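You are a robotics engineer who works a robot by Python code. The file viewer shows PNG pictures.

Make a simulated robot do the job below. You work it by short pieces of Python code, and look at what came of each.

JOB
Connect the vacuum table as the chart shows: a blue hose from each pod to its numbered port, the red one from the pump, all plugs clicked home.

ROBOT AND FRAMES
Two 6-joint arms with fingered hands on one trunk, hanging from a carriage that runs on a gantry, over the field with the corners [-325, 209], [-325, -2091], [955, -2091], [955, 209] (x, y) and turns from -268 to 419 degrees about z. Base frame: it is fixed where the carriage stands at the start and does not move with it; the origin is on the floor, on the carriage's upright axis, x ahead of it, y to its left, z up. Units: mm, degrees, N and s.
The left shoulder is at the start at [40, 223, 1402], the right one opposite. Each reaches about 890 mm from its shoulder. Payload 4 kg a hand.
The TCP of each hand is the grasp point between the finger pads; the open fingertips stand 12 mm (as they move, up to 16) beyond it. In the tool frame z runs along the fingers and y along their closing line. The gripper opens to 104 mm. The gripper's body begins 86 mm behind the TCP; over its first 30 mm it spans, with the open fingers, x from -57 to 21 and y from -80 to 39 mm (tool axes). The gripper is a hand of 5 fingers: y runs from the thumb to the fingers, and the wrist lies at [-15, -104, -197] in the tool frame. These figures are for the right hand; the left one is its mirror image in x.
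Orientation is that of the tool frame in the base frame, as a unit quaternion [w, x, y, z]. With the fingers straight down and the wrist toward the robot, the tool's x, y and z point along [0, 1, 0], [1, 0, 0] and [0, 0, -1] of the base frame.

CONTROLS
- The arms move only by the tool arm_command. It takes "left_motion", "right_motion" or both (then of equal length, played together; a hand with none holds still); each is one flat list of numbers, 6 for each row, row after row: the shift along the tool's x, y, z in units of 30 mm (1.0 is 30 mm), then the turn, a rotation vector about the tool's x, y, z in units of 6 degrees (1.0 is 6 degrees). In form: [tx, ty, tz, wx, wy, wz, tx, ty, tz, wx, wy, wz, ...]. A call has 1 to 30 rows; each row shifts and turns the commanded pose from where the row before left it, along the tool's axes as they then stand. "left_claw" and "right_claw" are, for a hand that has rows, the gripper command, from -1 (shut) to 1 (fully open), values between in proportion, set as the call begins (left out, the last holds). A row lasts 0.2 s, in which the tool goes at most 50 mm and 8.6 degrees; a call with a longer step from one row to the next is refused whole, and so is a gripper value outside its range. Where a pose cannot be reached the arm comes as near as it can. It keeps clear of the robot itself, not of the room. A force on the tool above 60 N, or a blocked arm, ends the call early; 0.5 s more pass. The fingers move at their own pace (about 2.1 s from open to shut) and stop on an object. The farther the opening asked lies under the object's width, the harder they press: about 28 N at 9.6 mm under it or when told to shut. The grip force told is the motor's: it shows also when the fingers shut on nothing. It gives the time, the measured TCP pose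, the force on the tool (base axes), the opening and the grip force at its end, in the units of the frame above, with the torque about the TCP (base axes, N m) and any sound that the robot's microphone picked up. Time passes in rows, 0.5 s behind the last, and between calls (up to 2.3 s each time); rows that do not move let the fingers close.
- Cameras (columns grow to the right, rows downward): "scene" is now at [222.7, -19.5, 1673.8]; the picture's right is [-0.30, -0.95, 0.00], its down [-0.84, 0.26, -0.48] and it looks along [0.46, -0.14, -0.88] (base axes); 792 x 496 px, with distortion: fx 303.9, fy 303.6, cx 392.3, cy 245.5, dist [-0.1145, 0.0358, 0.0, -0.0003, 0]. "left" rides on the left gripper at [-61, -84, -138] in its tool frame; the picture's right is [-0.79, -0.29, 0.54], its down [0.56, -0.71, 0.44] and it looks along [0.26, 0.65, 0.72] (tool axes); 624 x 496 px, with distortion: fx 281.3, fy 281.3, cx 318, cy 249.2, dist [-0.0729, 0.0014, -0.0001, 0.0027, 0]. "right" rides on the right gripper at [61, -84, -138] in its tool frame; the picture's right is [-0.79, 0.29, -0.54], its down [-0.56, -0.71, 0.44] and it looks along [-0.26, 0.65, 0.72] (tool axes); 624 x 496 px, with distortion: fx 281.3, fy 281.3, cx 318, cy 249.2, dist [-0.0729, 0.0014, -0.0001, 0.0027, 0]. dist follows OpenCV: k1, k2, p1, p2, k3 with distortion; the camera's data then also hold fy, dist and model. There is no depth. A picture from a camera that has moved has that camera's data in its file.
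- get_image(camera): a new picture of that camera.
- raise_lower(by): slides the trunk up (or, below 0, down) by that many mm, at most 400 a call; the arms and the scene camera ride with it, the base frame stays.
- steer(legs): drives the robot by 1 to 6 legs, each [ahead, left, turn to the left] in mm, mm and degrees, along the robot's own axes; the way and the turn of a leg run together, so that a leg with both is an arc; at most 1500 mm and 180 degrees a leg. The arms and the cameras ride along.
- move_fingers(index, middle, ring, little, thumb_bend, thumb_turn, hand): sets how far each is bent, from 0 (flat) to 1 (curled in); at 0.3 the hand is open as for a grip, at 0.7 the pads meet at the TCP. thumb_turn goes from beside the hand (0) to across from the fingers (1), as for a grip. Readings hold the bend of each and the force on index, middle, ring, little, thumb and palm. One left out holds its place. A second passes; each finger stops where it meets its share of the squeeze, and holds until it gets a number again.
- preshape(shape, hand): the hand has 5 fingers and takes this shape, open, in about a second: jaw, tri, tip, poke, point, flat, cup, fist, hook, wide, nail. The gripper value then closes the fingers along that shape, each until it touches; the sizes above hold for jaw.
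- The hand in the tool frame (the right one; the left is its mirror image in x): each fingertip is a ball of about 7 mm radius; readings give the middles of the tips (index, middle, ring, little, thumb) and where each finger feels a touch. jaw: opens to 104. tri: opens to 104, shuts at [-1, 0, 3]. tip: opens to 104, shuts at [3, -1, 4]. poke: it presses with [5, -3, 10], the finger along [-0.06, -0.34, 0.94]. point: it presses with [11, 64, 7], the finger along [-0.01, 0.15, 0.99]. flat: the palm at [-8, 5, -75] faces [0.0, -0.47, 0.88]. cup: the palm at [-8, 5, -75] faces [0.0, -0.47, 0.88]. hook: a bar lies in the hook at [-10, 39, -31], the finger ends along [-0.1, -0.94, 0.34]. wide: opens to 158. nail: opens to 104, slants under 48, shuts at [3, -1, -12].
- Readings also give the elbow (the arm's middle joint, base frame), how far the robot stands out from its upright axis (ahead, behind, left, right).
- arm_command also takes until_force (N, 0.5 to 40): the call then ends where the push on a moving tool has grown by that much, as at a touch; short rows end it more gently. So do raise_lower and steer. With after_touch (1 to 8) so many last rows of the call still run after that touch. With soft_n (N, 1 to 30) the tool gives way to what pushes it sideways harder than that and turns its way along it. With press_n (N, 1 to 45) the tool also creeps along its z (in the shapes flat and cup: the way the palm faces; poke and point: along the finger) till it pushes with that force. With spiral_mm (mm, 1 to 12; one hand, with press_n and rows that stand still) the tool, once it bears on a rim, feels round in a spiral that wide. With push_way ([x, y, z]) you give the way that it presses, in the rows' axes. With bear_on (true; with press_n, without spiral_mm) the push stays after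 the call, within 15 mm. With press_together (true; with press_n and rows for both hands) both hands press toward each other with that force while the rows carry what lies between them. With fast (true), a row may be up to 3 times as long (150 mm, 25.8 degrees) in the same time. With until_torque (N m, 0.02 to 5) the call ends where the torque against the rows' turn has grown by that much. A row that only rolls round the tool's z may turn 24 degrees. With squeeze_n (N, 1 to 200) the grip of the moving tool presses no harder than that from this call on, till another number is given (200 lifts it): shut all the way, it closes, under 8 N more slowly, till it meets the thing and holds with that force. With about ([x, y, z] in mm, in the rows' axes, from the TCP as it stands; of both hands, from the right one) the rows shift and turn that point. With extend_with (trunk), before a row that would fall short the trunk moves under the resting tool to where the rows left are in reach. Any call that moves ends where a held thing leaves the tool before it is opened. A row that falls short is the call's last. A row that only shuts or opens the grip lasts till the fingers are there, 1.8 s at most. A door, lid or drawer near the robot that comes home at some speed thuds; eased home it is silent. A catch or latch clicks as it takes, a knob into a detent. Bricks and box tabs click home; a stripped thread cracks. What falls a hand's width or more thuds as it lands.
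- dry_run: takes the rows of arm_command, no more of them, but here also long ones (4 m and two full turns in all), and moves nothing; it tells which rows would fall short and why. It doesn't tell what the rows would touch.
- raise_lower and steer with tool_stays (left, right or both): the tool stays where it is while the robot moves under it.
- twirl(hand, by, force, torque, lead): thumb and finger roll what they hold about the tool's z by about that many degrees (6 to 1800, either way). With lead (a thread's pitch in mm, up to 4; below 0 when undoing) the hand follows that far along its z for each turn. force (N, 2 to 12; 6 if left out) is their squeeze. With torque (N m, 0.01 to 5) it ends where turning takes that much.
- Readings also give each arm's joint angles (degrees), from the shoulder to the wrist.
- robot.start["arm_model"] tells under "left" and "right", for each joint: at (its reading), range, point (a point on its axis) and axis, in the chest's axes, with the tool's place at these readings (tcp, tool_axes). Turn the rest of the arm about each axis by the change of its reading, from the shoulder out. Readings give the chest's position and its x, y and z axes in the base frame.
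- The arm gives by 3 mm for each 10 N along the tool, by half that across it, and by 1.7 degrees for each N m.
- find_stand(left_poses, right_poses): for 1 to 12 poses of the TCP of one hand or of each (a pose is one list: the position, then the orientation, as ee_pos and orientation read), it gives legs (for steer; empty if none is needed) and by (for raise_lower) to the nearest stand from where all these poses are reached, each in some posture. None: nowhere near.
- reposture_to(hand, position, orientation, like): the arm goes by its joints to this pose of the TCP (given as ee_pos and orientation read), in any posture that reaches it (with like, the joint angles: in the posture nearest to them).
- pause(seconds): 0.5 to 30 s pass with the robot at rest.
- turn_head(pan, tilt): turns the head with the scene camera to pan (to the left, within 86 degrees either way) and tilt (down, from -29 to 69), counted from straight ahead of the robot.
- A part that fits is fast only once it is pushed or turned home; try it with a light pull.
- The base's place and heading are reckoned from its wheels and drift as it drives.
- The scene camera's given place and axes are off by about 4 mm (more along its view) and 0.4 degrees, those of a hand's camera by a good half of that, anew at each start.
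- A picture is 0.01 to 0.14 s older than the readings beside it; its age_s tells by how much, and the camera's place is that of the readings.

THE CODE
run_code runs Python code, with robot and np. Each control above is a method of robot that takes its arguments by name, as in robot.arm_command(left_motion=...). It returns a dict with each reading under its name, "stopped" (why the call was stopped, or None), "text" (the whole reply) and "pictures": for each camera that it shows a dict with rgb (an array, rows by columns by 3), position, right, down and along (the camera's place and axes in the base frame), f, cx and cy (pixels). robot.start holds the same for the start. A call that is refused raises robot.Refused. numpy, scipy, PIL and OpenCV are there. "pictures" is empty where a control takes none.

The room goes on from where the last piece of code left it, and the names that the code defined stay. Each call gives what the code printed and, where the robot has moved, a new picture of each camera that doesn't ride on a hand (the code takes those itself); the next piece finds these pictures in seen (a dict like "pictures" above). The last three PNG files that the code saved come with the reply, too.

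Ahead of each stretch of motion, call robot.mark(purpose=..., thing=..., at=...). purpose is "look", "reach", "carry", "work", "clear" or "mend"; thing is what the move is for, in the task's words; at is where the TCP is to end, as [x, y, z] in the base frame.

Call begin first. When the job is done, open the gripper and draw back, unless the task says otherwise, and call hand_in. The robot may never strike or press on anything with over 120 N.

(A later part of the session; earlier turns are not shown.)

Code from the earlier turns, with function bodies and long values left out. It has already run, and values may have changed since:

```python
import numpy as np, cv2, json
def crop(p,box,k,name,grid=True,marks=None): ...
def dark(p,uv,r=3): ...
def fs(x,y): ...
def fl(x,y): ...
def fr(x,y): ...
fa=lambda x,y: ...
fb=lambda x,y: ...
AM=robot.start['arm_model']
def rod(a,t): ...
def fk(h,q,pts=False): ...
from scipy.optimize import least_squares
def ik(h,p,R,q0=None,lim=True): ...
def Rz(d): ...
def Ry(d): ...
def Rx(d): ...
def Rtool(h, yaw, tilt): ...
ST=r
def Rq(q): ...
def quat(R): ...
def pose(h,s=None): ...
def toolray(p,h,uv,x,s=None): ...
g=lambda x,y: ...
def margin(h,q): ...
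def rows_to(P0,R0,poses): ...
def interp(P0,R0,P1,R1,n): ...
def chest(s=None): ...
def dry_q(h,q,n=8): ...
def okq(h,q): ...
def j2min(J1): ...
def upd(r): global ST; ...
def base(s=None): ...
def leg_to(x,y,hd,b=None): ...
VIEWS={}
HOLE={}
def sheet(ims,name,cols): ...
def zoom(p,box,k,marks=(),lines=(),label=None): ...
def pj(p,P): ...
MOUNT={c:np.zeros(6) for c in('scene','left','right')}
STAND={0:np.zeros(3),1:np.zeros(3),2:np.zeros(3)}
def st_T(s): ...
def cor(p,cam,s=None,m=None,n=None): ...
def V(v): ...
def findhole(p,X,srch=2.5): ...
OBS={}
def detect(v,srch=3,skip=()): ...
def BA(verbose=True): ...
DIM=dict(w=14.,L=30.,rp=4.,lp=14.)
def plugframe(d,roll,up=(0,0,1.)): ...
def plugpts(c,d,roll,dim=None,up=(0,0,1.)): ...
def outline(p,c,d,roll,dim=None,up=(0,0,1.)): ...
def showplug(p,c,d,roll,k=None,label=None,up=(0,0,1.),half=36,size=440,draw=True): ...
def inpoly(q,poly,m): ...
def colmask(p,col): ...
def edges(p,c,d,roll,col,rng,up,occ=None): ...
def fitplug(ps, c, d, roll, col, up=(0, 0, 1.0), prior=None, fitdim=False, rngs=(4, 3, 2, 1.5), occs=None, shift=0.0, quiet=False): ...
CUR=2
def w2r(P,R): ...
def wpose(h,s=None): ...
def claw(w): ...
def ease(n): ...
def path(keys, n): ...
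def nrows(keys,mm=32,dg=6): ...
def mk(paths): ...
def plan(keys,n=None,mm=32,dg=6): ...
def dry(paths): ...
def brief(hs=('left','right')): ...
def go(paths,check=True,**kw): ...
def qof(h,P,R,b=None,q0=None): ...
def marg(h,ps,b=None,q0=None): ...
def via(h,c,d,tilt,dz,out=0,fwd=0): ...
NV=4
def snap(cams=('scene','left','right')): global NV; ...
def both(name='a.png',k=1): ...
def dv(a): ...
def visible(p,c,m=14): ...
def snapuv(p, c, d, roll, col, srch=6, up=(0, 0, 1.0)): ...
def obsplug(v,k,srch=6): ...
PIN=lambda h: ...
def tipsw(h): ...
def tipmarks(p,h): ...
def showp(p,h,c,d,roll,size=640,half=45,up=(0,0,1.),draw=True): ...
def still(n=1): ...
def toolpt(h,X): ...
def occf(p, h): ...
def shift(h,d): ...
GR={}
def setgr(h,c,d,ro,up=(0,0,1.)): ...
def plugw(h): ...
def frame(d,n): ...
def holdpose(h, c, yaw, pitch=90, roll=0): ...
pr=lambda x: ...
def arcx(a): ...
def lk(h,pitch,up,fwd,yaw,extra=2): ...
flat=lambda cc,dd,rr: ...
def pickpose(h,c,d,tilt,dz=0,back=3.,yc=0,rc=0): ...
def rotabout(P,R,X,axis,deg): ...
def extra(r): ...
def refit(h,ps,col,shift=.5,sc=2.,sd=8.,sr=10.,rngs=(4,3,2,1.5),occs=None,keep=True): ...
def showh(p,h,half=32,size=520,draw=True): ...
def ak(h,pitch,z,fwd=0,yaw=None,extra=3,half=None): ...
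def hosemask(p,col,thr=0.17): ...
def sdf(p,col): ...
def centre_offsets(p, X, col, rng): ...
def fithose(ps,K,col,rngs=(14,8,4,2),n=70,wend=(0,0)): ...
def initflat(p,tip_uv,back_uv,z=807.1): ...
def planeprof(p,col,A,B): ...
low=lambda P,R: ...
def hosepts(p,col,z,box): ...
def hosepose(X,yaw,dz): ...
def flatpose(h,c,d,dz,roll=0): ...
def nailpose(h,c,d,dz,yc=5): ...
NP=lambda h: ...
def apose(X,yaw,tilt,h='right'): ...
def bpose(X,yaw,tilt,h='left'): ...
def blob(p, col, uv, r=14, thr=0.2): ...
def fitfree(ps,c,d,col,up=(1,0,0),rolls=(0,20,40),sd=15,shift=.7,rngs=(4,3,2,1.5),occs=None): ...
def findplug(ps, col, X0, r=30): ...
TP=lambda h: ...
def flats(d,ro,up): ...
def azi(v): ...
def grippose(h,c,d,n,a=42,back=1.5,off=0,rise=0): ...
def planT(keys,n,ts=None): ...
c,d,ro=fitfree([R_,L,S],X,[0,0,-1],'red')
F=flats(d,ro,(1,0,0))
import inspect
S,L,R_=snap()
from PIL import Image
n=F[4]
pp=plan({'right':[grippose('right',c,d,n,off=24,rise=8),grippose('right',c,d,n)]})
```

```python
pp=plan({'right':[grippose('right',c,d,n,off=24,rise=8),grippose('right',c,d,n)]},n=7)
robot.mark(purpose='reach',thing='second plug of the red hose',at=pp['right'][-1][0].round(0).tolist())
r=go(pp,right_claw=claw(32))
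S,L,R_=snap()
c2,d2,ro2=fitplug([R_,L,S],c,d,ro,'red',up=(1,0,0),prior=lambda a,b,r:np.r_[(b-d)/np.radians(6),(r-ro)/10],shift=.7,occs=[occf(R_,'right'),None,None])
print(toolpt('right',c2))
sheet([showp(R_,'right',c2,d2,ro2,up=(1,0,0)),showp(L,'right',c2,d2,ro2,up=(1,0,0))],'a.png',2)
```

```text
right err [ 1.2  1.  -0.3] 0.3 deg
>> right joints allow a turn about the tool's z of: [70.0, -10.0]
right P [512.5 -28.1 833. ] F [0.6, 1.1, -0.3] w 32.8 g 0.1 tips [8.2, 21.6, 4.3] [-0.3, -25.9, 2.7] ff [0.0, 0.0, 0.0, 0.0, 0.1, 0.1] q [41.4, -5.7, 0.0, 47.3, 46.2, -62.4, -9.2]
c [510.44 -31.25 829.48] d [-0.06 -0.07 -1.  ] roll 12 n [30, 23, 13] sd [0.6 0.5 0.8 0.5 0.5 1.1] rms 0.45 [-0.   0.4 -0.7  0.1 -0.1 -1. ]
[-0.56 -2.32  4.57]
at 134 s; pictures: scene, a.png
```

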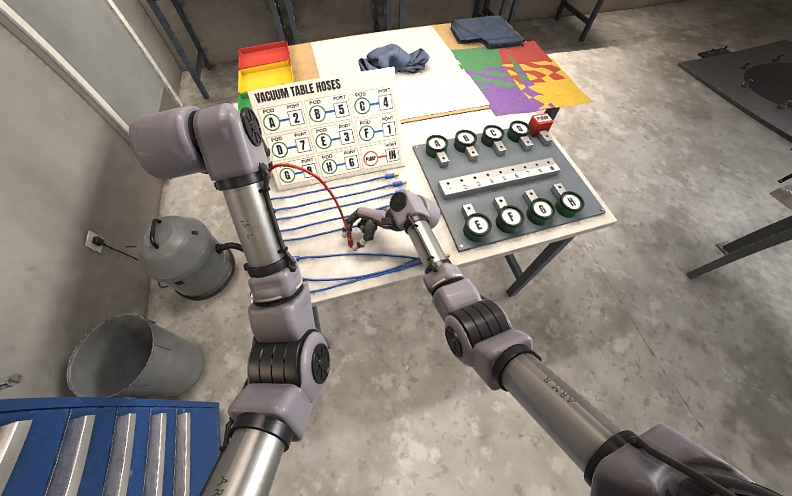

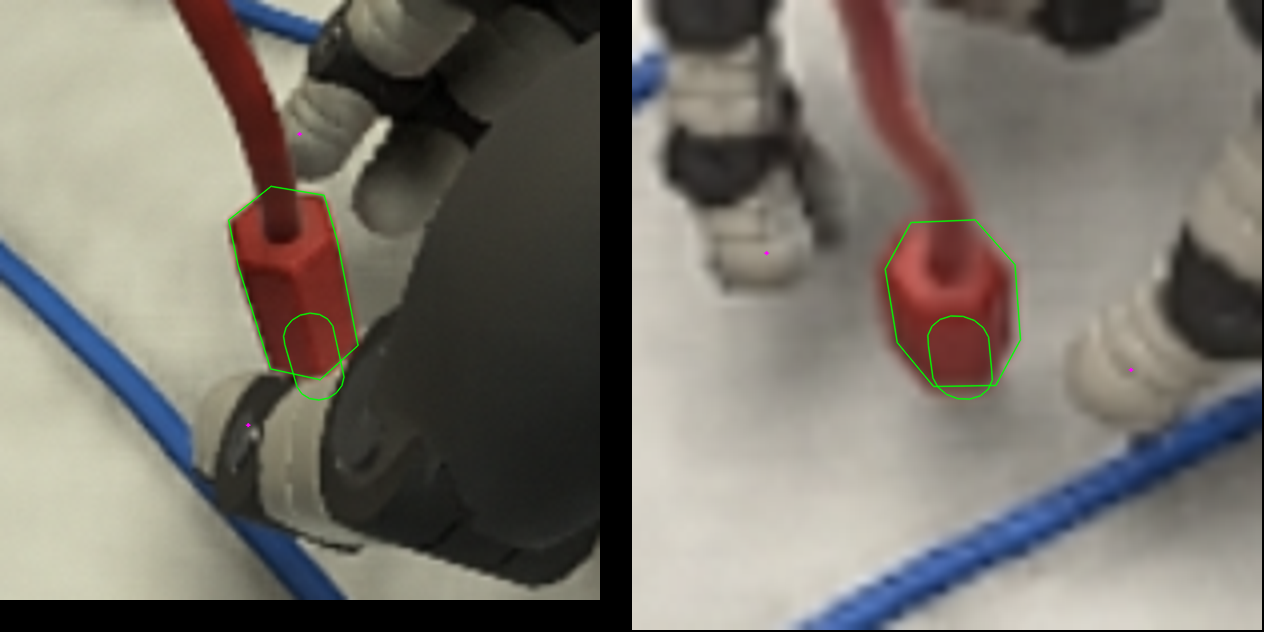

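```python
P,R=wpose('right');e=toolpt('right',c2)-np.array([-2.7,-1,5.1]);T=(P+R@(e*0.8),R)
robot.mark(purpose='reach',thing='second plug of the red hose',at=T[0].round(0).tolist())
r=go({'right':[T]*6},right_claw=-1)
print(ST['right_fingertips'],ST.get('right_touch'))
S,L,R_=snap()
setgr('right',c2,d2,ro2,(1,0,0))
refit('right',[R_,L,S],'red',occs=[occf(R_,'right'),None,None])
sheet([showh(R_,'right'),showh(L,'right'),showh(R_,'right',draw=False),showh(L,'right',draw=False)],'a.png',2)
```

```text
right err [ 1.2  0.7 -1.2] 0.0 deg
>> right joints allow a turn about the tool's z of: [70.0, -10.0]
right P [513.2 -28.6 833.4] F [-0.2, -0.6, -0.6] w 6.5 g 28.1 tips [6.8, 11.8, 3.9] [-2.5, -9.5, 1.8] ff [14.3, 12.8, 0.0, 0.0, 26.4, 0.0] q [41.0, -5.8, 0.0, 48.2, 45.9, -62.8, -8.8]
[[6.8, 11.8, 3.9], [-10.4, 10.8, 3.7], [-26.0, -6.4, -60.2], [-42.4, -8.9, -66.1], [-2.5, -9.5, 1.8]] [[5.6, 8.0, 4.4], [-8.0, 8.1, 9.1], None, None, [-0.9, -6.0, 2.8]]
right in hand [-0.5 -1.6  5.2] [-0.66 -0.01  0.75] [-0.65 -0.5  -0.58]
c [509.61 -27.63 829.02] d [-0.12 -0.16 -0.98] roll -13 n [15, 27, 15] sd [0.4 0.4 0.9 0.6 0.5 3.2] rms 0.66 [ 0.1 -0.1 -0.1  0.5  0.2 -0.7]
right in hand [-0.9  2.1  5.3] [-0.59 -0.09  0.8 ] [-0.75 -0.3  -0.59]
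at 136 s; pictures: scene, a.png
```

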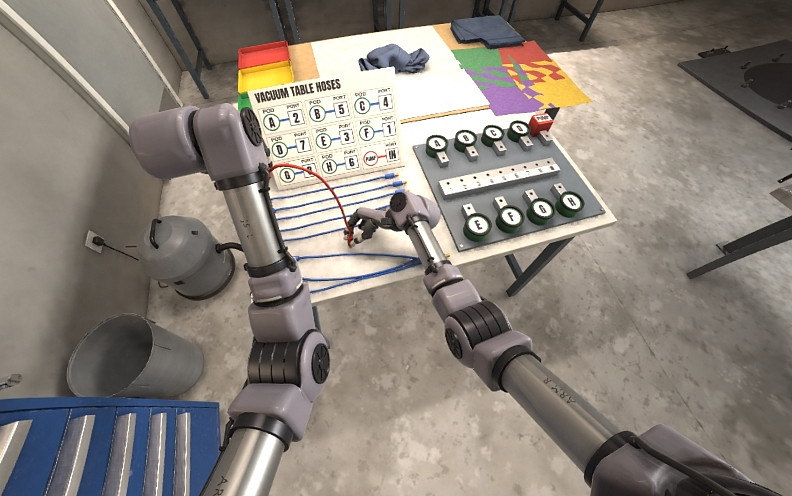

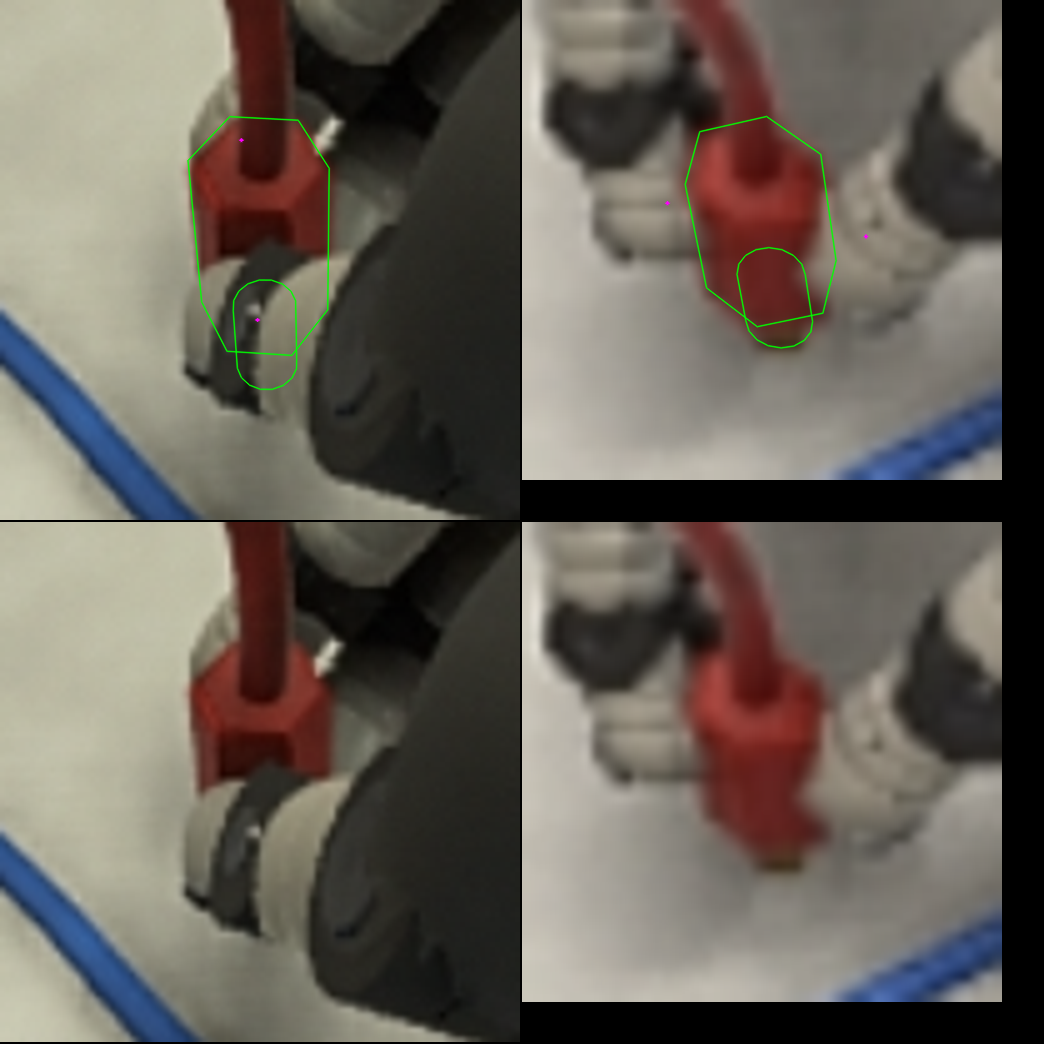

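```python
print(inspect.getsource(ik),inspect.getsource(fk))
print(ST['trunk travel left (down, up)'],ST['stands out'],chest()[0],base())
zc=840.4+DIM['L']/2
def ins(h,k,yaw,dz=0,dx=0,dy=0): return holdpose(h,HOLE[k]+np.array([dx,dy,DIM['L']/2+dz]),yaw,90)
print(HOLE.keys())
res=[]
for hd in (40,45,50,55,60):
  for fw in (480,520,560,600):
    for lat in (-40,-20,0,20,40):
      M=(HOLE['P']+HOLE['IN'])[:2]/2
      C=M-fw*dv(hd)[:2]+lat*dv(hd+90)[:2]
      if C[0]>945: continue
      b=(C[0],C[1],hd,1283)
      mr=marg('right',[ins('right','P',62)],b)[0];ml=marg('left',[ins('left','IN',52)],b)[0]
      if mr[3]<.5 and ml[3]<.5: res.append((min(mr[0],ml[0]),hd,fw,lat,C.round(0),mr,ml))
res.sort(key=lambda a:-a[0])
for a in res[:14]: print(a)
```

```text
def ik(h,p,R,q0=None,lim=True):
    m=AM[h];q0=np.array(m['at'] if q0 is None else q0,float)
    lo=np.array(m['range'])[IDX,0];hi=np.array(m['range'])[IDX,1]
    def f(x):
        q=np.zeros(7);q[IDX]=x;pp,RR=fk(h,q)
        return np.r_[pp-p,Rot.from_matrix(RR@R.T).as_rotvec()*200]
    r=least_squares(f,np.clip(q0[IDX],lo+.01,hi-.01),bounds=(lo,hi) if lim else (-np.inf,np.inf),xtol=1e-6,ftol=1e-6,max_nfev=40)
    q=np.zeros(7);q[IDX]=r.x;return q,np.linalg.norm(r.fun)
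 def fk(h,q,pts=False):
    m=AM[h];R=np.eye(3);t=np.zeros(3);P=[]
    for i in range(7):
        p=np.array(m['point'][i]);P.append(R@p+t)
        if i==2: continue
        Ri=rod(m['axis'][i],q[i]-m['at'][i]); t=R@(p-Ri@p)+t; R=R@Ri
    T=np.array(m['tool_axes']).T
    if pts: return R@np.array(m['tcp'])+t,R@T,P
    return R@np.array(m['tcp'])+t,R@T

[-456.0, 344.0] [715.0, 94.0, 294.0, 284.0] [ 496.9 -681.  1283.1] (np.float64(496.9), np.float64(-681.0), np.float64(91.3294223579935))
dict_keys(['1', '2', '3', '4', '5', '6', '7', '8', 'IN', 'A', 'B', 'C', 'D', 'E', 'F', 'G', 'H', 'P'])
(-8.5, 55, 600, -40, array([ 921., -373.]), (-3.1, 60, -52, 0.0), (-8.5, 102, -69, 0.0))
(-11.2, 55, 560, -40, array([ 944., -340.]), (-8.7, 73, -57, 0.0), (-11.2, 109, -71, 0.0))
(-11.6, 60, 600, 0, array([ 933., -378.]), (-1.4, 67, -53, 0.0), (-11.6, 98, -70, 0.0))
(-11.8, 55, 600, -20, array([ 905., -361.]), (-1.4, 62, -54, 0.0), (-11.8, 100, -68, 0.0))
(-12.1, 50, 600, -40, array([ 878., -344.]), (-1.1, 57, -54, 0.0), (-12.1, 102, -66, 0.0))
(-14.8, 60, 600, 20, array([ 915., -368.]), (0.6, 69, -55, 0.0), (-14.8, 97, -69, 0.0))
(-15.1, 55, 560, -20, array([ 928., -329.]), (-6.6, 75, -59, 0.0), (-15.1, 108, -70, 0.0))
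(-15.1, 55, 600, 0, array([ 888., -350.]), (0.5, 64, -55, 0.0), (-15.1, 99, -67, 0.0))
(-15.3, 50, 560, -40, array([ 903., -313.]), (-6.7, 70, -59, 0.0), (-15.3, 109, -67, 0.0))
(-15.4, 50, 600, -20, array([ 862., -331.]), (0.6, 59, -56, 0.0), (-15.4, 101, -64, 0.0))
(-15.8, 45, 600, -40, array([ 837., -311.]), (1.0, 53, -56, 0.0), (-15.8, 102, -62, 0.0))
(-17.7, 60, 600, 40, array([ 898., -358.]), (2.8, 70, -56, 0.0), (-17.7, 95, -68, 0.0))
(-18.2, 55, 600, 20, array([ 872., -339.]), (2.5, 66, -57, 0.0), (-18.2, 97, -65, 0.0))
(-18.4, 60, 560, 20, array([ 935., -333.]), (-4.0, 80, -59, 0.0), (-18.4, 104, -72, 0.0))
at 136 s; pictures: none, as the robot has not moved
```

```python
import time
t0=time.time()
# table of J2 margin for an insertion pose as function of forward, lateral, rel yaw, chest height
for z in (1150,1283,1400,1500):
  print('chest z',z)
  for ry in (-30,-15,0,15,30):
    row=[]
    for fw in (400,500,600,680):
      # min lateral (to the right, for right hand) with margin>=1
      best=None;q0=None
      for lat in range(200,-121,-20):
        T=holdpose('right',(fw,-lat,854.6),ry,90)
        q,e=qof('right',*T,b=(0,0,0,z),q0=q0);q0=q
        ok=e<.5 and q[1]-j2min(q[0])>=1 and q[3]>8
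        if ok: best=(lat,int(q[3]),int(q[5]))
        elif best: break
      row.append(best)
    print('  relyaw',ry,row)
print(time.time()-t0, AM['right']['range'])
```

```text
chest z 1150
  relyaw -30 [None, None, (200, 112, -75), (160, 92, -67)]
  relyaw -15 [(180, 147, -86), (160, 130, -86), (140, 109, -79), (100, 89, -70)]
  relyaw 0 [(140, 145, -92), (120, 126, -91), (100, 105, -83), (40, 82, -72)]
  relyaw 15 [(100, 140, -100), (80, 121, -96), (40, 97, -87), (-40, 69, -72)]
  relyaw 30 [(80, 134, -106), (60, 113, -102), (0, 86, -91), (-100, 48, -70)]
chest z 1283
  relyaw -30 [None, (200, 115, -55), (180, 96, -52), (160, 76, -45)]
  relyaw -15 [(160, 129, -60), (160, 115, -61), (140, 95, -57), (100, 74, -49)]
  relyaw 0 [(120, 127, -69), (120, 112, -68), (100, 91, -63), (20, 65, -52)]
  relyaw 15 [(80, 123, -79), (80, 106, -77), (40, 82, -69), (-80, 43, -49)]
  relyaw 30 [(60, 117, -89), (40, 98, -85), (-20, 68, -74), (20, 18, -59)]
chest z 1400
  relyaw -30 [(200, 107, -30), (180, 94, -33), (160, 73, -29), (100, 44, -18)]
  relyaw -15 [(140, 109, -40), (140, 94, -41), (120, 74, -37), (40, 41, -22)]
  relyaw 0 [(100, 107, -51), (80, 91, -50), (60, 68, -44), (0, 24, -25)]
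  relyaw 15 [(60, 103, -62), (60, 85, -60), (0, 55, -49), None]
  relyaw 30 [(40, 97, -73), (20, 75, -69), (-40, 26, -51), None]
chest z 1500
  relyaw -30 [(180, 84, -13), (160, 67, -12), (160, 37, -2), None]
  relyaw -15 [(120, 87, -25), (100, 70, -23), (60, 38, -13), None]
  relyaw 0 [(80, 85, -37), (60, 66, -34), (60, 20, -25), None]
  relyaw 15 [(40, 79, -48), (20, 57, -43), None, None]
  relyaw 30 [(20, 72, -59), (-60, 29, -44), None, None]
31.574721574783325 [[-66.0, 170.0], [-23.0, 147.0], [0.0, 0.0], [2.0, 144.0], [-164.0, 164.0], [-115.0, 115.0], [-172.0, 172.0]]
at 136 s; pictures: none, as the robot has not moved
```

```python
res=[]
for z in (1370,1400):
 for hd in (55,60,64):
  for fw in (620,650,670):
    for lat in (-40,-20,0,20):
      C=HOLE['P'][:2]-fw*dv(hd)[:2]+lat*dv(hd+90)[:2]
      if C[0]>945: continue
      b=(C[0],C[1],hd,z)
      mr=marg('right',[ins('right','P',68)],b)[0];ml=marg('left',[ins('left','IN',35)],b)[0]
      if mr[3]<.5 and ml[3]<.5: res.append((min(mr[0],ml[0]),z,hd,fw,lat,C.round(0),mr,ml))
res.sort(key=lambda a:-a[0])
for a in res[:14]: print(a)
```

```text
(0.3, 1400, 55, 620, -40, array([ 942., -332.]), (0.9, 44, -42, 0.0), (0.3, 85, -64, 0.0))
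(0.2, 1370, 55, 650, -40, array([ 925., -357.]), (3.3, 40, -42, 0.0), (0.2, 84, -67, 0.0))
(-1.0, 1370, 60, 670, 0, array([ 930., -381.]), (6.7, 39, -40, 0.0), (-1.0, 75, -67, 0.0))
(-1.2, 1400, 60, 650, 0, array([ 940., -364.]), (6.0, 38, -38, 0.0), (-1.2, 74, -64, 0.0))
(-1.4, 1370, 55, 620, -40, array([ 942., -332.]), (-1.4, 54, -47, 0.0), (-0.8, 91, -69, 0.0))
(-1.4, 1400, 55, 650, -20, array([ 909., -345.]), (8.9, 23, -36, 0.0), (-1.4, 77, -62, 0.0))
(-1.7, 1370, 55, 670, -20, array([ 897., -361.]), (9.2, 26, -38, 0.0), (-1.7, 78, -65, 0.0))
(-2.3, 1370, 60, 650, 0, array([ 940., -364.]), (3.5, 50, -44, 0.0), (-2.3, 80, -69, 0.0))
(-2.5, 1370, 55, 650, -20, array([ 909., -345.]), (4.7, 43, -44, 0.0), (-2.5, 83, -66, 0.0))
(-2.5, 1400, 55, 620, -20, array([ 926., -320.]), (2.4, 47, -44, 0.0), (-2.5, 84, -63, 0.0))
(-3.4, 1370, 60, 670, 20, array([ 913., -371.]), (8.2, 41, -42, 0.0), (-3.4, 74, -66, 0.0))
(-3.5, 1400, 60, 650, 20, array([ 923., -354.]), (7.5, 41, -40, 0.0), (-3.5, 72, -63, 0.0))
(-3.8, 1370, 55, 620, -20, array([ 926., -320.]), (0.3, 56, -49, 0.0), (-3.8, 90, -68, 0.0))
(-3.9, 1400, 55, 650, 0, array([ 892., -334.]), (9.6, 29, -39, 0.0), (-3.9, 76, -61, 0.0))
at 136 s; pictures: none, as the robot has not moved
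```

```python
tgt=(935,-364,56.5)
def after(h,b,dz=0):
    P,R=wpose(h);x,y,hd=base();A=Rz(b[2]-hd);return np.array([b[0],b[1],dz])+A@(P-np.array([x,y,0])),A@R
print(after('right',tgt,107)[0],after('left',tgt,107)[0],leg_to(*tgt))
robot.mark(purpose='carry',thing='red hose to the pump',at=after('right',tgt,107)[0].round(0).tolist())
r=upd(robot.raise_lower(by=107));brief()
r=upd(robot.steer(legs=[leg_to(*tgt)]));brief();print(base(),chest()[0])
STAND[3]=STAND[2].copy();CUR=3
S,L,R_=snap();both('b.png',1.5)
```

```text
[1320.98  162.25  940.4 ] [1212.48  238.65 1237.7 ] [432.60311442318584, -338.30282592634444, -34.829422357993494]
left P [ 378.5  -27.6 1236.7] F [-0.1, 0.2, -0.6] w 8.3 g 27.8 tips [-6.7, 13.1, 3.1] [0.0, -9.5, 3.0] ff [15.4, 10.9, 0.0, 0.0, 25.7, 0.1] q [52.9, -20.4, 0.0, 85.7, -10.6, -99.2, -7.1]
right P [513.1 -30.3 940.6] F [0.3, -0.2, 0.1] w 6.0 g 28.0 tips [6.2, 13.4, 4.9] [0.7, -9.8, 2.1] ff [15.3, 11.3, 0.1, 0.0, 26.5, 0.1] q [41.0, -5.8, 0.0, 48.1, 46.0, -62.6, -8.9]
left P [1203.6  234.9 1236. ] F [-0.2, -0.8, -1.3] w 8.9 g 28.4 tips [-7.0, 12.6, 3.0] [0.8, -10.4, 3.2] ff [15.9, 11.1, 0.0, 0.1, 26.3, 0.0] q [53.0, -20.4, 0.0, 85.7, -10.7, -99.3, -7.1]
right P [1310.7  157.7  940.7] F [0.6, -0.9, 0.2] w 6.0 g 27.8 tips [7.6, 11.4, 4.1] [0.7, -9.8, 2.1] ff [15.8, 11.7, 0.1, 0.0, 27.0, 0.1] q [41.0, -5.8, 0.0, 48.2, 45.9, -62.7, -8.8]
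(np.float64(926.8), np.float64(-368.2), np.float64(56.58484840212013)) [ 926.8 -368.2 1390.7]
at 141 s; pictures: scene, b.png
```

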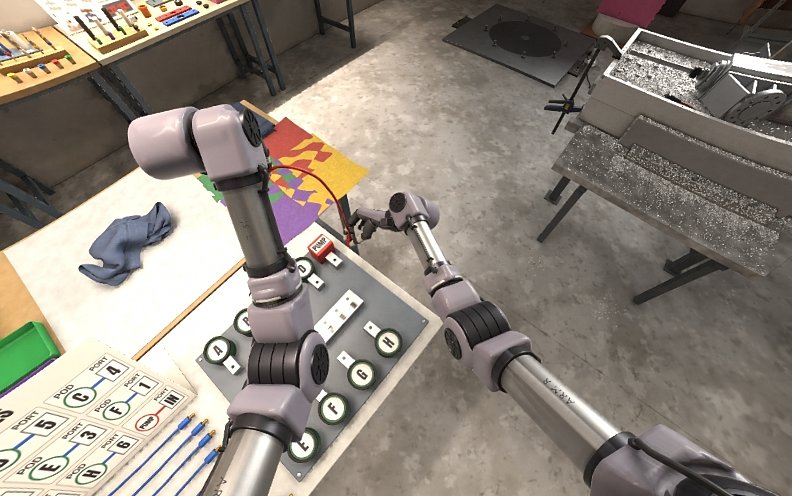

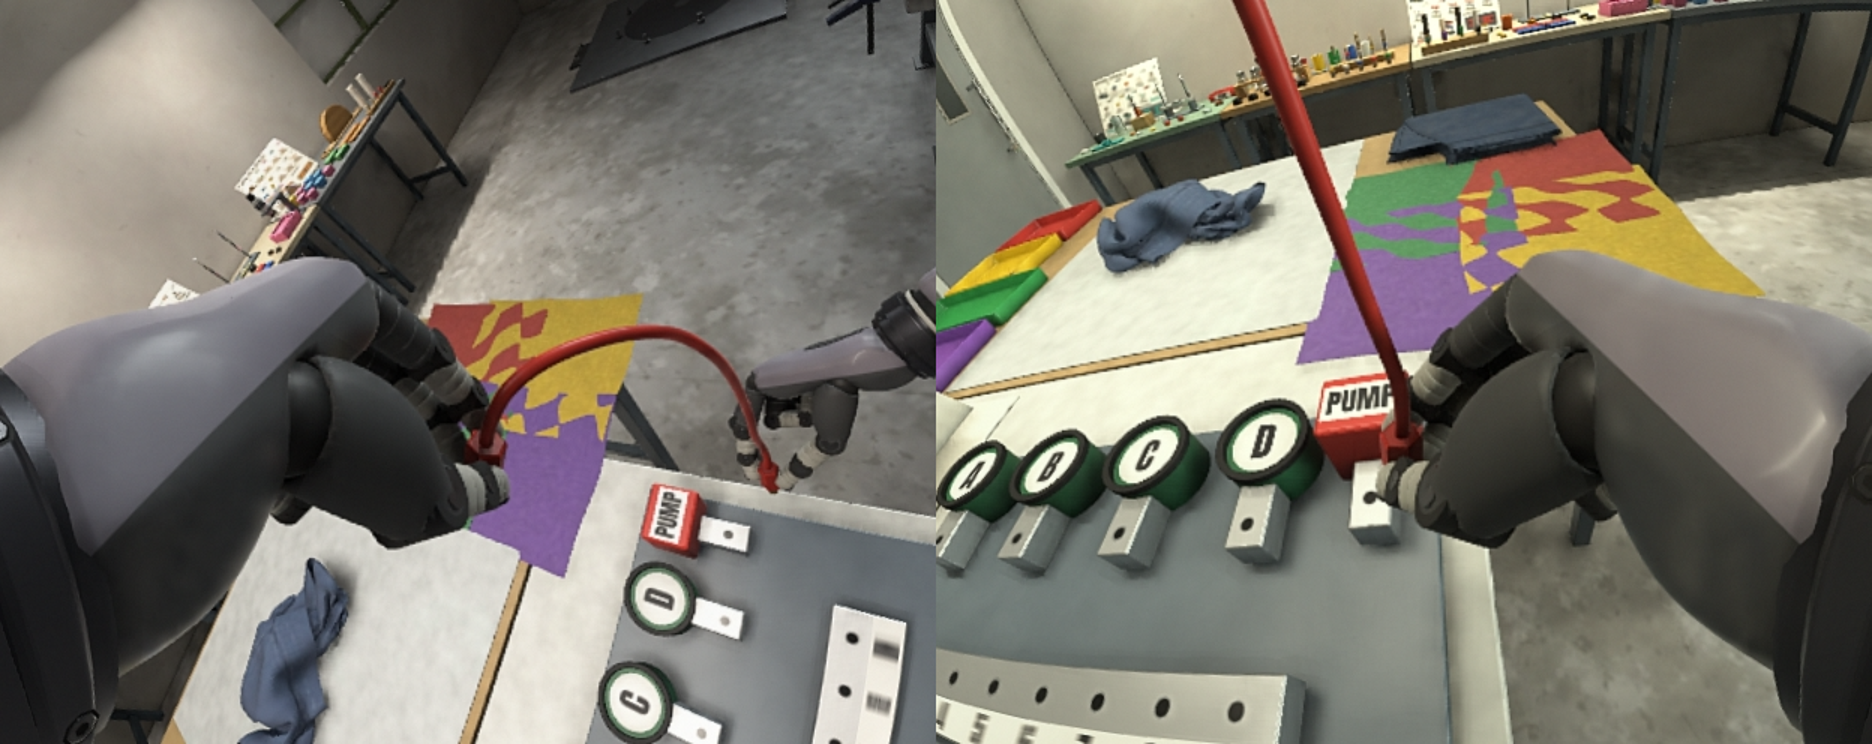

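```python
k=NV-1
for v in ('S%d'%k,'L%d'%k,'R%d'%k): print(v,detect(v,4))
for v in ('S%d'%k,'L%d'%k,'R%d'%k):
    p=V(v);print(v,{kk:(OBS[(v,kk)]-pj(p,HOLE[kk])[0]).round(1).tolist() for (vv,kk) in OBS if vv==v})
```

```text
S52 ['8', 'IN', 'A', 'D', 'G', 'H', 'P']
L52 ['8', 'IN', 'D', 'P']
R52 ['5', '6', '7', '8', 'IN', 'B', 'C', 'D', 'P']
S52 {'8': [0.1, -0.3], 'IN': [0.1, -0.2], 'A': [0.1, -0.4], 'D': [0.1, -0.2], 'G': [0.1, -0.1], 'H': [0.1, -0.2], 'P': [0.1, -0.2]}
L52 {'8': [0.1, -0.1], 'IN': [0.2, -0.1], 'D': [-0.0, -0.5], 'P': [0.1, -0.6]}
R52 {'5': [0.4, 1.1], '6': [0.5, 1.3], '7': [0.8, 1.5], '8': [0.9, 1.8], 'IN': [1.1, 2.1], 'B': [0.2, 0.4], 'C': [0.6, 0.5], 'D': [1.0, 0.7], 'P': [2.7, 0.5]}
at 141 s; pictures: none, as the robot has not moved
```

```python
def pnp(v,srch=4,skip=(),quiet=False):
    p,cam,s=VIEWS[v];q=V(v);ob={}
    for k,X in HOLE.items():
        if k in skip or k in USED: continue
        u=findhole(q,X,srch)
        if u is not None: ob[k]=u
    if not ob:
        print(v,'no holes');return q
    X=np.array([HOLE[k] for k in ob]);U=np.array(list(ob.values()))
    sg=np.array([1.3,1.3,1.3,.2,.2,.2])
    def f(n):
        e=(pj(cor(p,cam,STAND[s],None,n),X)-U).ravel()/.25
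        return np.r_[np.sign(e)*np.sqrt(4*(np.sqrt(1+e*e/2)-1)),n/sg]
    n=least_squares(f,np.zeros(6)).x;q2=cor(p,cam,STAND[s],None,n)
    e=pj(q2,X)-U
    q2['A']=q2['R']@q['R'].T;q2['t']=q2['position']-q2['A']@q['position'];q2['ob']=ob
    if not quiet: print(v,'n',n.round(2),{k:round(float(np.linalg.norm(a)),1) for k,a in zip(ob,e)})
    return q2
USED=set()
def snapfix(skip=(),quiet=False):
    global S,L,R_
    snap();k=NV-1
    S,L,R_=[pnp(a+str(k),skip=skip,quiet=quiet) for a in 'SLR'];return S,L,R_
k=NV-1
S,L,R_=[pnp(a+str(k)) for a in 'SLR']
for h,p in(('left',L),('right',R_)):
    P,R=wpose(h);print(h,p['A']@P+p['t']-P)
for yaw,roll,X in ((70,25,(1150,190,945)),(65,25,(1140,190,945)),(65,20,(1130,190,945)),(60,20,(1140,195,945))):
    T=holdpose('left',X,yaw,85,roll);print(marg('left',[T]),T[0]+T[1]@np.array([-61,-84,-138]))
for yaw in (65,70,75): print(marg('right',[ins('right','P',yaw,dz=30),ins('right','P',yaw)]))
for yaw in (25,35,45): print(marg('left',[ins('left','IN',yaw,dz=30),ins('left','IN',yaw)]))
```

```text
S52 n [-0.08  0.11  0.12 -0.02 -0.03 -0.05] {'8': 0.1, 'IN': 0.0, 'A': 0.0, 'D': 0.0, 'G': 0.1, 'H': 0.1, 'P': 0.0}
L52 n [ 0.47  0.53  0.68 -0.09 -0.06 -0.06] {'8': 0.1, 'IN': 0.1, 'D': 0.1, 'P': 0.2}
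R52 n [-1.4  -0.35  2.21 -0.07 -0.12 -0.01] {'5': 0.1, '6': 0.1, '7': 0.2, '8': 0.0, 'IN': 0.3, 'B': 0.2, 'C': 0.1, 'D': 0.2, 'P': 0.9}
left [-0.36  0.1  -1.  ]
right [-1.98  1.63 -1.08]
[(-3.1, 96, -29, 0.0)] [1075.66   54.32 1040.33]
[(1.6, 98, -33, 0.0)] [1054.12   61.31 1040.33]
[(2.6, 99, -39, 0.0)] [1047.87   69.37 1053.29]
[(5.1, 97, -42, 0.0)] [1047.67   81.99 1053.29]
[(2.4, 44, -41, 0.0), (5.8, 29, -33, 0.0)]
[(5.4, 38, -43, 0.0), (9.7, 17, -34, 3.8)]
[(9.4, 26, -43, 0.0), (10.4, 17, -37, 11.7)]
[(2.9, 76, -74, 0.0), (3.9, 69, -70, 0.0)]
[(-0.1, 82, -68, 0.0), (0.8, 76, -64, 0.0)]
[(-3.4, 87, -62, 0.0), (-2.2, 81, -57, 0.0)]
at 141 s; pictures: none, as the robot has not moved
```

```python
HC={h:(np.eye(3),np.zeros(3)) for h in('left','right')}
def wpose(h,s=None):
    A,t=st_T(STAND[CUR]);P,R=pose(h,s);P,R=A@P+t,A@R;B,u=HC[h];return B@P+u,B@R
def mk(paths):
    o={}
    for h,ps in paths.items():
        B,u=HC[h];o[h+'_motion']=rows_to(*pose(h),[w2r(B.T@(P-u),B.T@R) for P,R in ps])
    return o
def sethc():
    for h,p in(('left',L),('right',R_)):
        if 'A' in p: HC[h]=(p['A'],p['t'])
def resethc():
    for h in HC: HC[h]=(np.eye(3),np.zeros(3))
sethc()
refit('right',[R_,L,S],'red',occs=[occf(R_,'right'),None,None],shift=.3)
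refit('left',[L],'red',occs=[occf(L,'left')],sc=1.5,sd=5)
TR=ins('right','P',64,dz=13.6+13);TL=holdpose('left',(1140,190,945),65,85,22)
pp=plan({'right':[ins('right','P',68,dz=70,dx=15,dy=-15),TR],'left':[holdpose('left',(1160,215,1090),55,70,22),TL]})
print(len(pp['left']),marg('left',pp['left']),marg('right',pp['right']),dry(pp))
sheet([showh(R_,'right'),showh(L,'right'),showh(L,'left')],'a.png',3)
```

```text
c [1308.22  161.98  935.89] d [-0.16 -0.08 -0.98] roll -2 n [0, 25, 15] sd [0.6 0.4 1.5 0.7 0.5 3.6] rms 0.60 [ 0.   0.   0.  -0.1 -0.1  0.1]
right in hand [-1.8  2.5  3.4] [-0.62 -0.1   0.78] [-0.74 -0.26 -0.62]
c [1205.67  240.52 1228.3 ] d [-0.41  0.45 -0.8 ] roll -4 n [10] sd [0.9 0.9 1.2 3.4 3.1 3.2] rms 0.38 
left in hand [2.5 5.1 7. ] [ 0.62 -0.04  0.79] [-0.73  0.35  0.59]
10 [(1.3, 90, -96, 0.0), (-0.4, 96, -93, 0.0), (-2.2, 102, -87, 0.0), (-3.9, 107, -78, 0.0), (-4.6, 109, -66, 0.0), (-3.0, 108, -59, 0.0), (-1.1, 106, -52, 0.0), (0.4, 103, -46, 0.0), (1.4, 100, -41, 0.0), (2.1, 98, -38, 0.0)] [(11.8, 49, -61, 0.0), (10.1, 51, -60, 0.0), (8.1, 53, -58, 0.0), (6.0, 55, -55, 0.0), (3.9, 56, -52, 0.0), (3.0, 54, -50, 0.0), (2.7, 51, -47, 0.0), (2.7, 48, -44, 0.0), (2.9, 45, -41, 0.0), (3.1, 42, -39, 0.0)] (False, ["left hand would fall short: row 3, 4, 5, 6, 7, 8 (row 3: the arm would meet the robot's body; short by 28.0 mm and 5.0 degrees; another posture of the arm reaches the last pose; with extend_with the robot looks for a place from which the rows are in reach)"])
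at 141 s; pictures: scene, a.png
```

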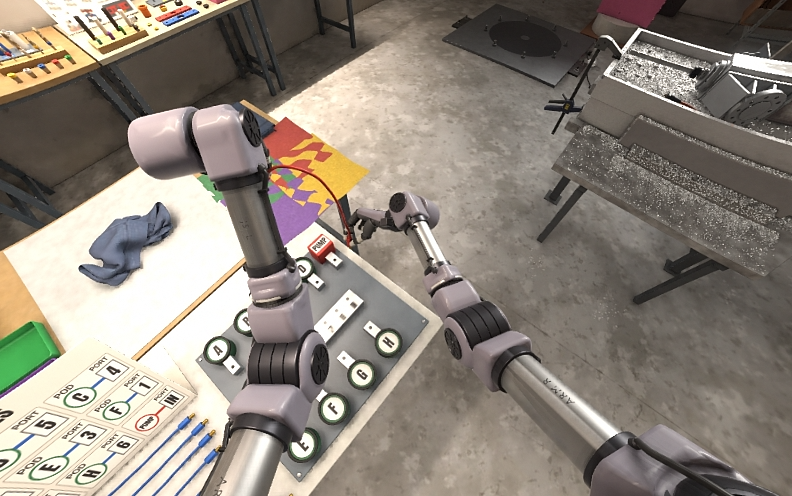

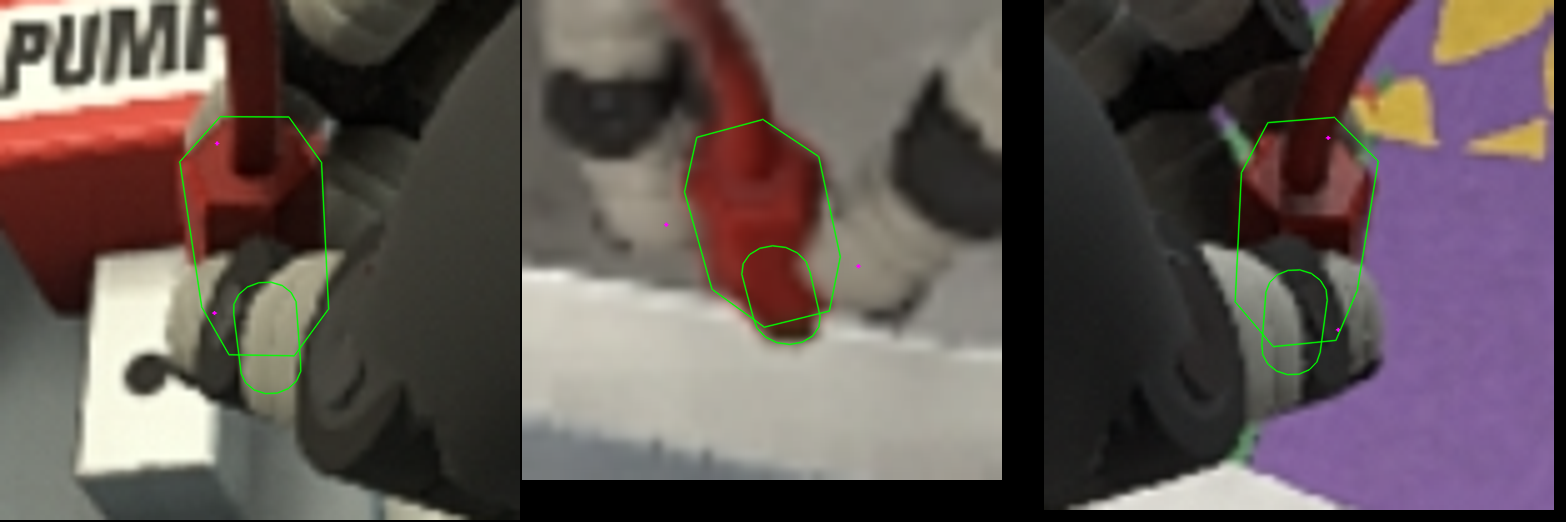

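```python
pp=plan({'right':[ins('right','P',68,dz=70,dx=15,dy=-15),TR],'left':[holdpose('left',(1160,245,1090),50,76,14),TL]},n=12)
print(marg('left',pp['left']))
robot.mark(purpose='carry',thing='red hose plug to the pump socket',at=TR[0].round(0).tolist())
r=go(pp)
if r:
    resethc();snapfix();sethc();both('b.png',1.5)
```

```text
[(2.8, 88, -97, 0.0), (3.5, 91, -95, 0.0), (4.6, 95, -92, 0.0), (6.1, 98, -88, 0.0), (7.9, 100, -81, 0.0), (9.3, 100, -73, 0.0), (7.6, 101, -66, 0.0), (6.1, 101, -58, 0.0), (5.0, 100, -52, 0.0), (3.8, 100, -46, 0.0), (2.8, 99, -41, 0.0), (2.1, 98, -38, 0.0)]
right err [0.8 0.5 0.8] 0.2 deg
left err [0.6 1.7 2. ] 0.4 deg
>> left joints allow a turn about the tool's z of: [170.0, 0.0]
>> right joints allow a turn about the tool's z of: [10.0, -10.0]
right P [1265.3  196.4  885.5] F [0.6, 0.0, 0.6] w 5.5 g 28.2 tips [5.9, 11.7, 3.9] [1.4, -11.6, 2.7] ff [15.1, 11.6, 0.1, 0.0, 25.9, 0.0] q [36.1, -14.2, 0.0, 44.5, 34.0, -40.7, -10.2]
left P [1135.8  185.5  951.4] F [-0.5, -0.1, 0.5] w 8.9 g 28.3 tips [-7.4, 12.7, 3.6] [0.0, -9.9, 2.3] ff [16.1, 10.1, 0.0, 0.1, 25.9, 0.0] q [2.9, -8.9, 0.0, 98.7, 22.9, -38.7, -1.8]
S53 n [-0.09  0.07  0.32 -0.02 -0.03 -0.04] {'5': 0.1, 'IN': 0.1, 'C': 0.0, 'D': 0.1, 'F': 0.1, 'G': 0.1, 'H': 0.1}
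L53 n [-0.09  0.62  0.09 -0.1  -0.16 -0.2 ] {'IN': 0.2, 'C': 0.2, 'D': 0.4, 'P': 0.0}
R53 n [-0.16 -0.5  -0.22  0.03 -0.07 -0.02] {'C': 0.0, 'D': 0.0}
at 144 s; pictures: scene, b.png
```

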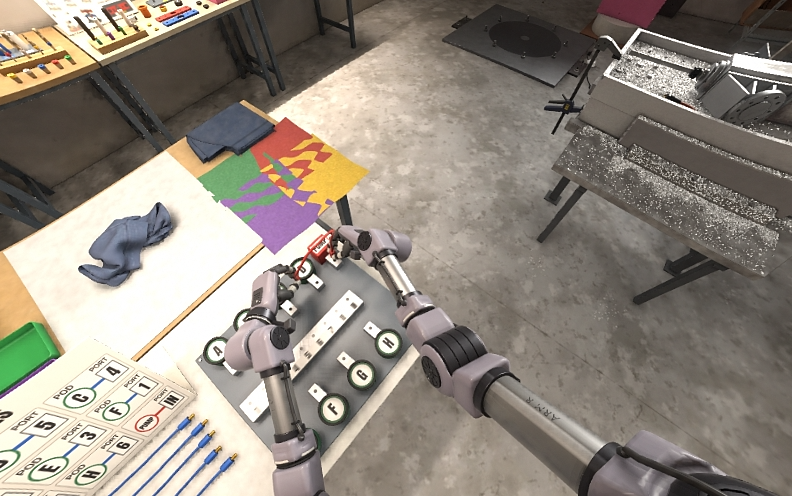

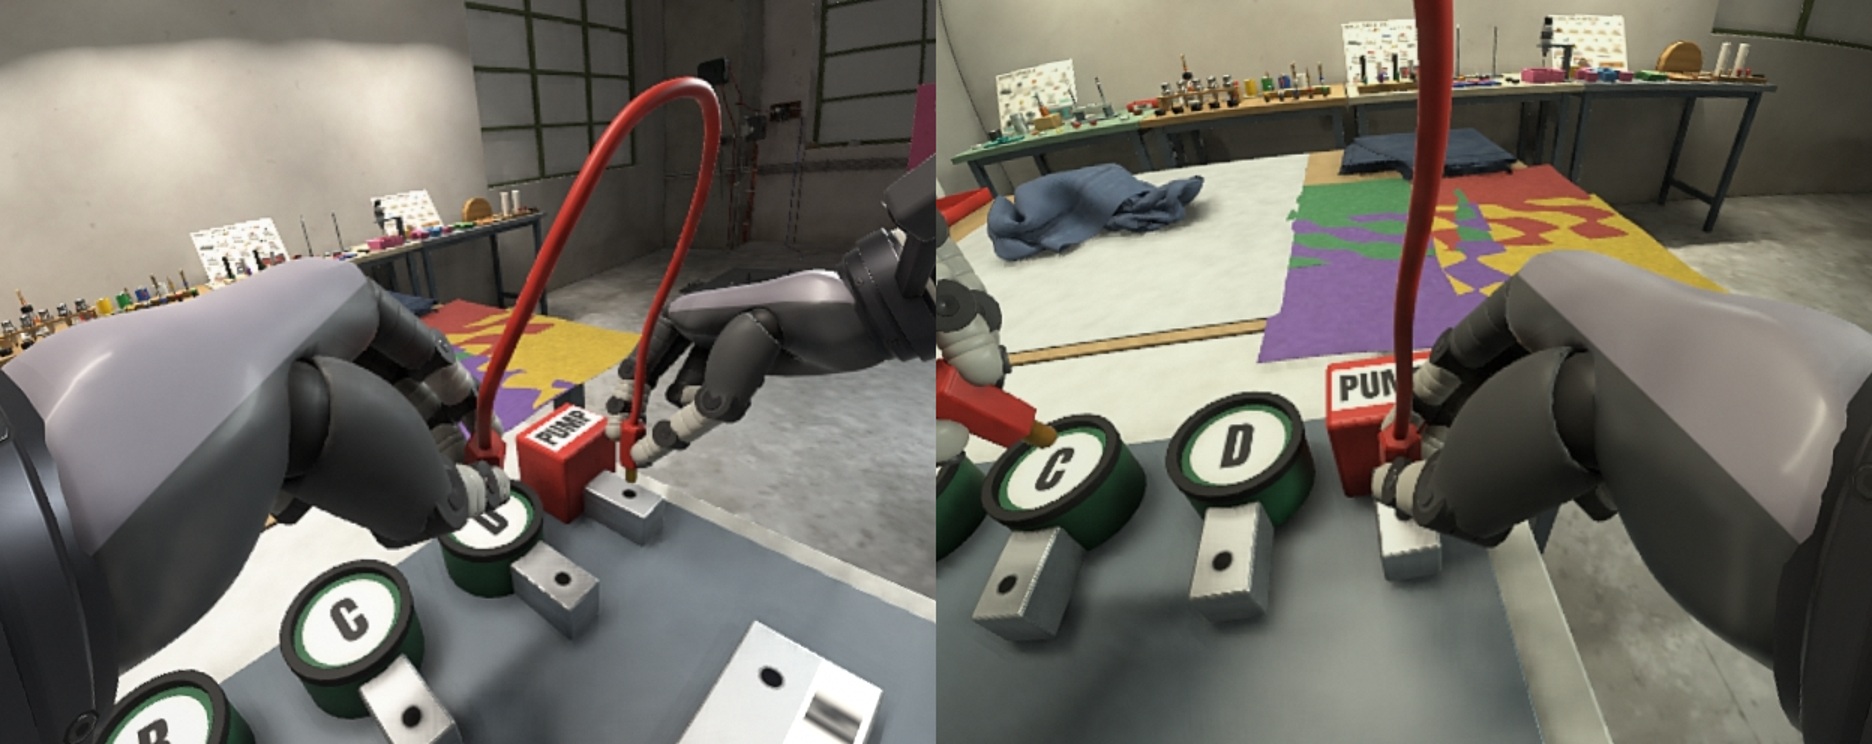

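```python
G0={h:dict(GR[h]) for h in GR}
cR=refit('right',[R_,L],'red',occs=[occf(R_,'right'),None],shift=.3)
cL=refit('left',[L,R_],'red',occs=[occf(L,'left'),None],shift=.3)
print('tip-hole',cR[0]+cR[1]*27.8-HOLE['P'])
sheet([showh(R_,'right',size=600),showh(L,'right',size=600),showh(R_,'left',size=600),showh(R_,'right',size=600,draw=False),showh(L,'right',size=600,draw=False),showh(L,'left',size=600)],'a.png',3)
```

```text
c [1266.24  198.28  882.19] d [-0.05  0.   -1.  ] roll 7 n [1, 44] sd [0.4 0.4 0.6 0.9 0.4 1.8] rms 0.68 [-0.  0. -0.  0.]
right in hand [-1.6  1.9  5.4] [-0.59 -0.12  0.8 ] [-0.72 -0.38 -0.58]
c [1141.4   190.87  944.66] d [ 0.04  0.34 -0.94] roll 1 n [14, 10] sd [0.3 0.4 0.4 0.6 1.3 2.5] rms 0.50 [-0.  -0.   0.   0.1]
left in hand [2.4 3.7 9.5] [ 0.63 -0.09  0.78] [-0.71  0.34  0.61]
tip-hole [-0.14 -0.54 14.01]
at 144 s; pictures: a.png
```

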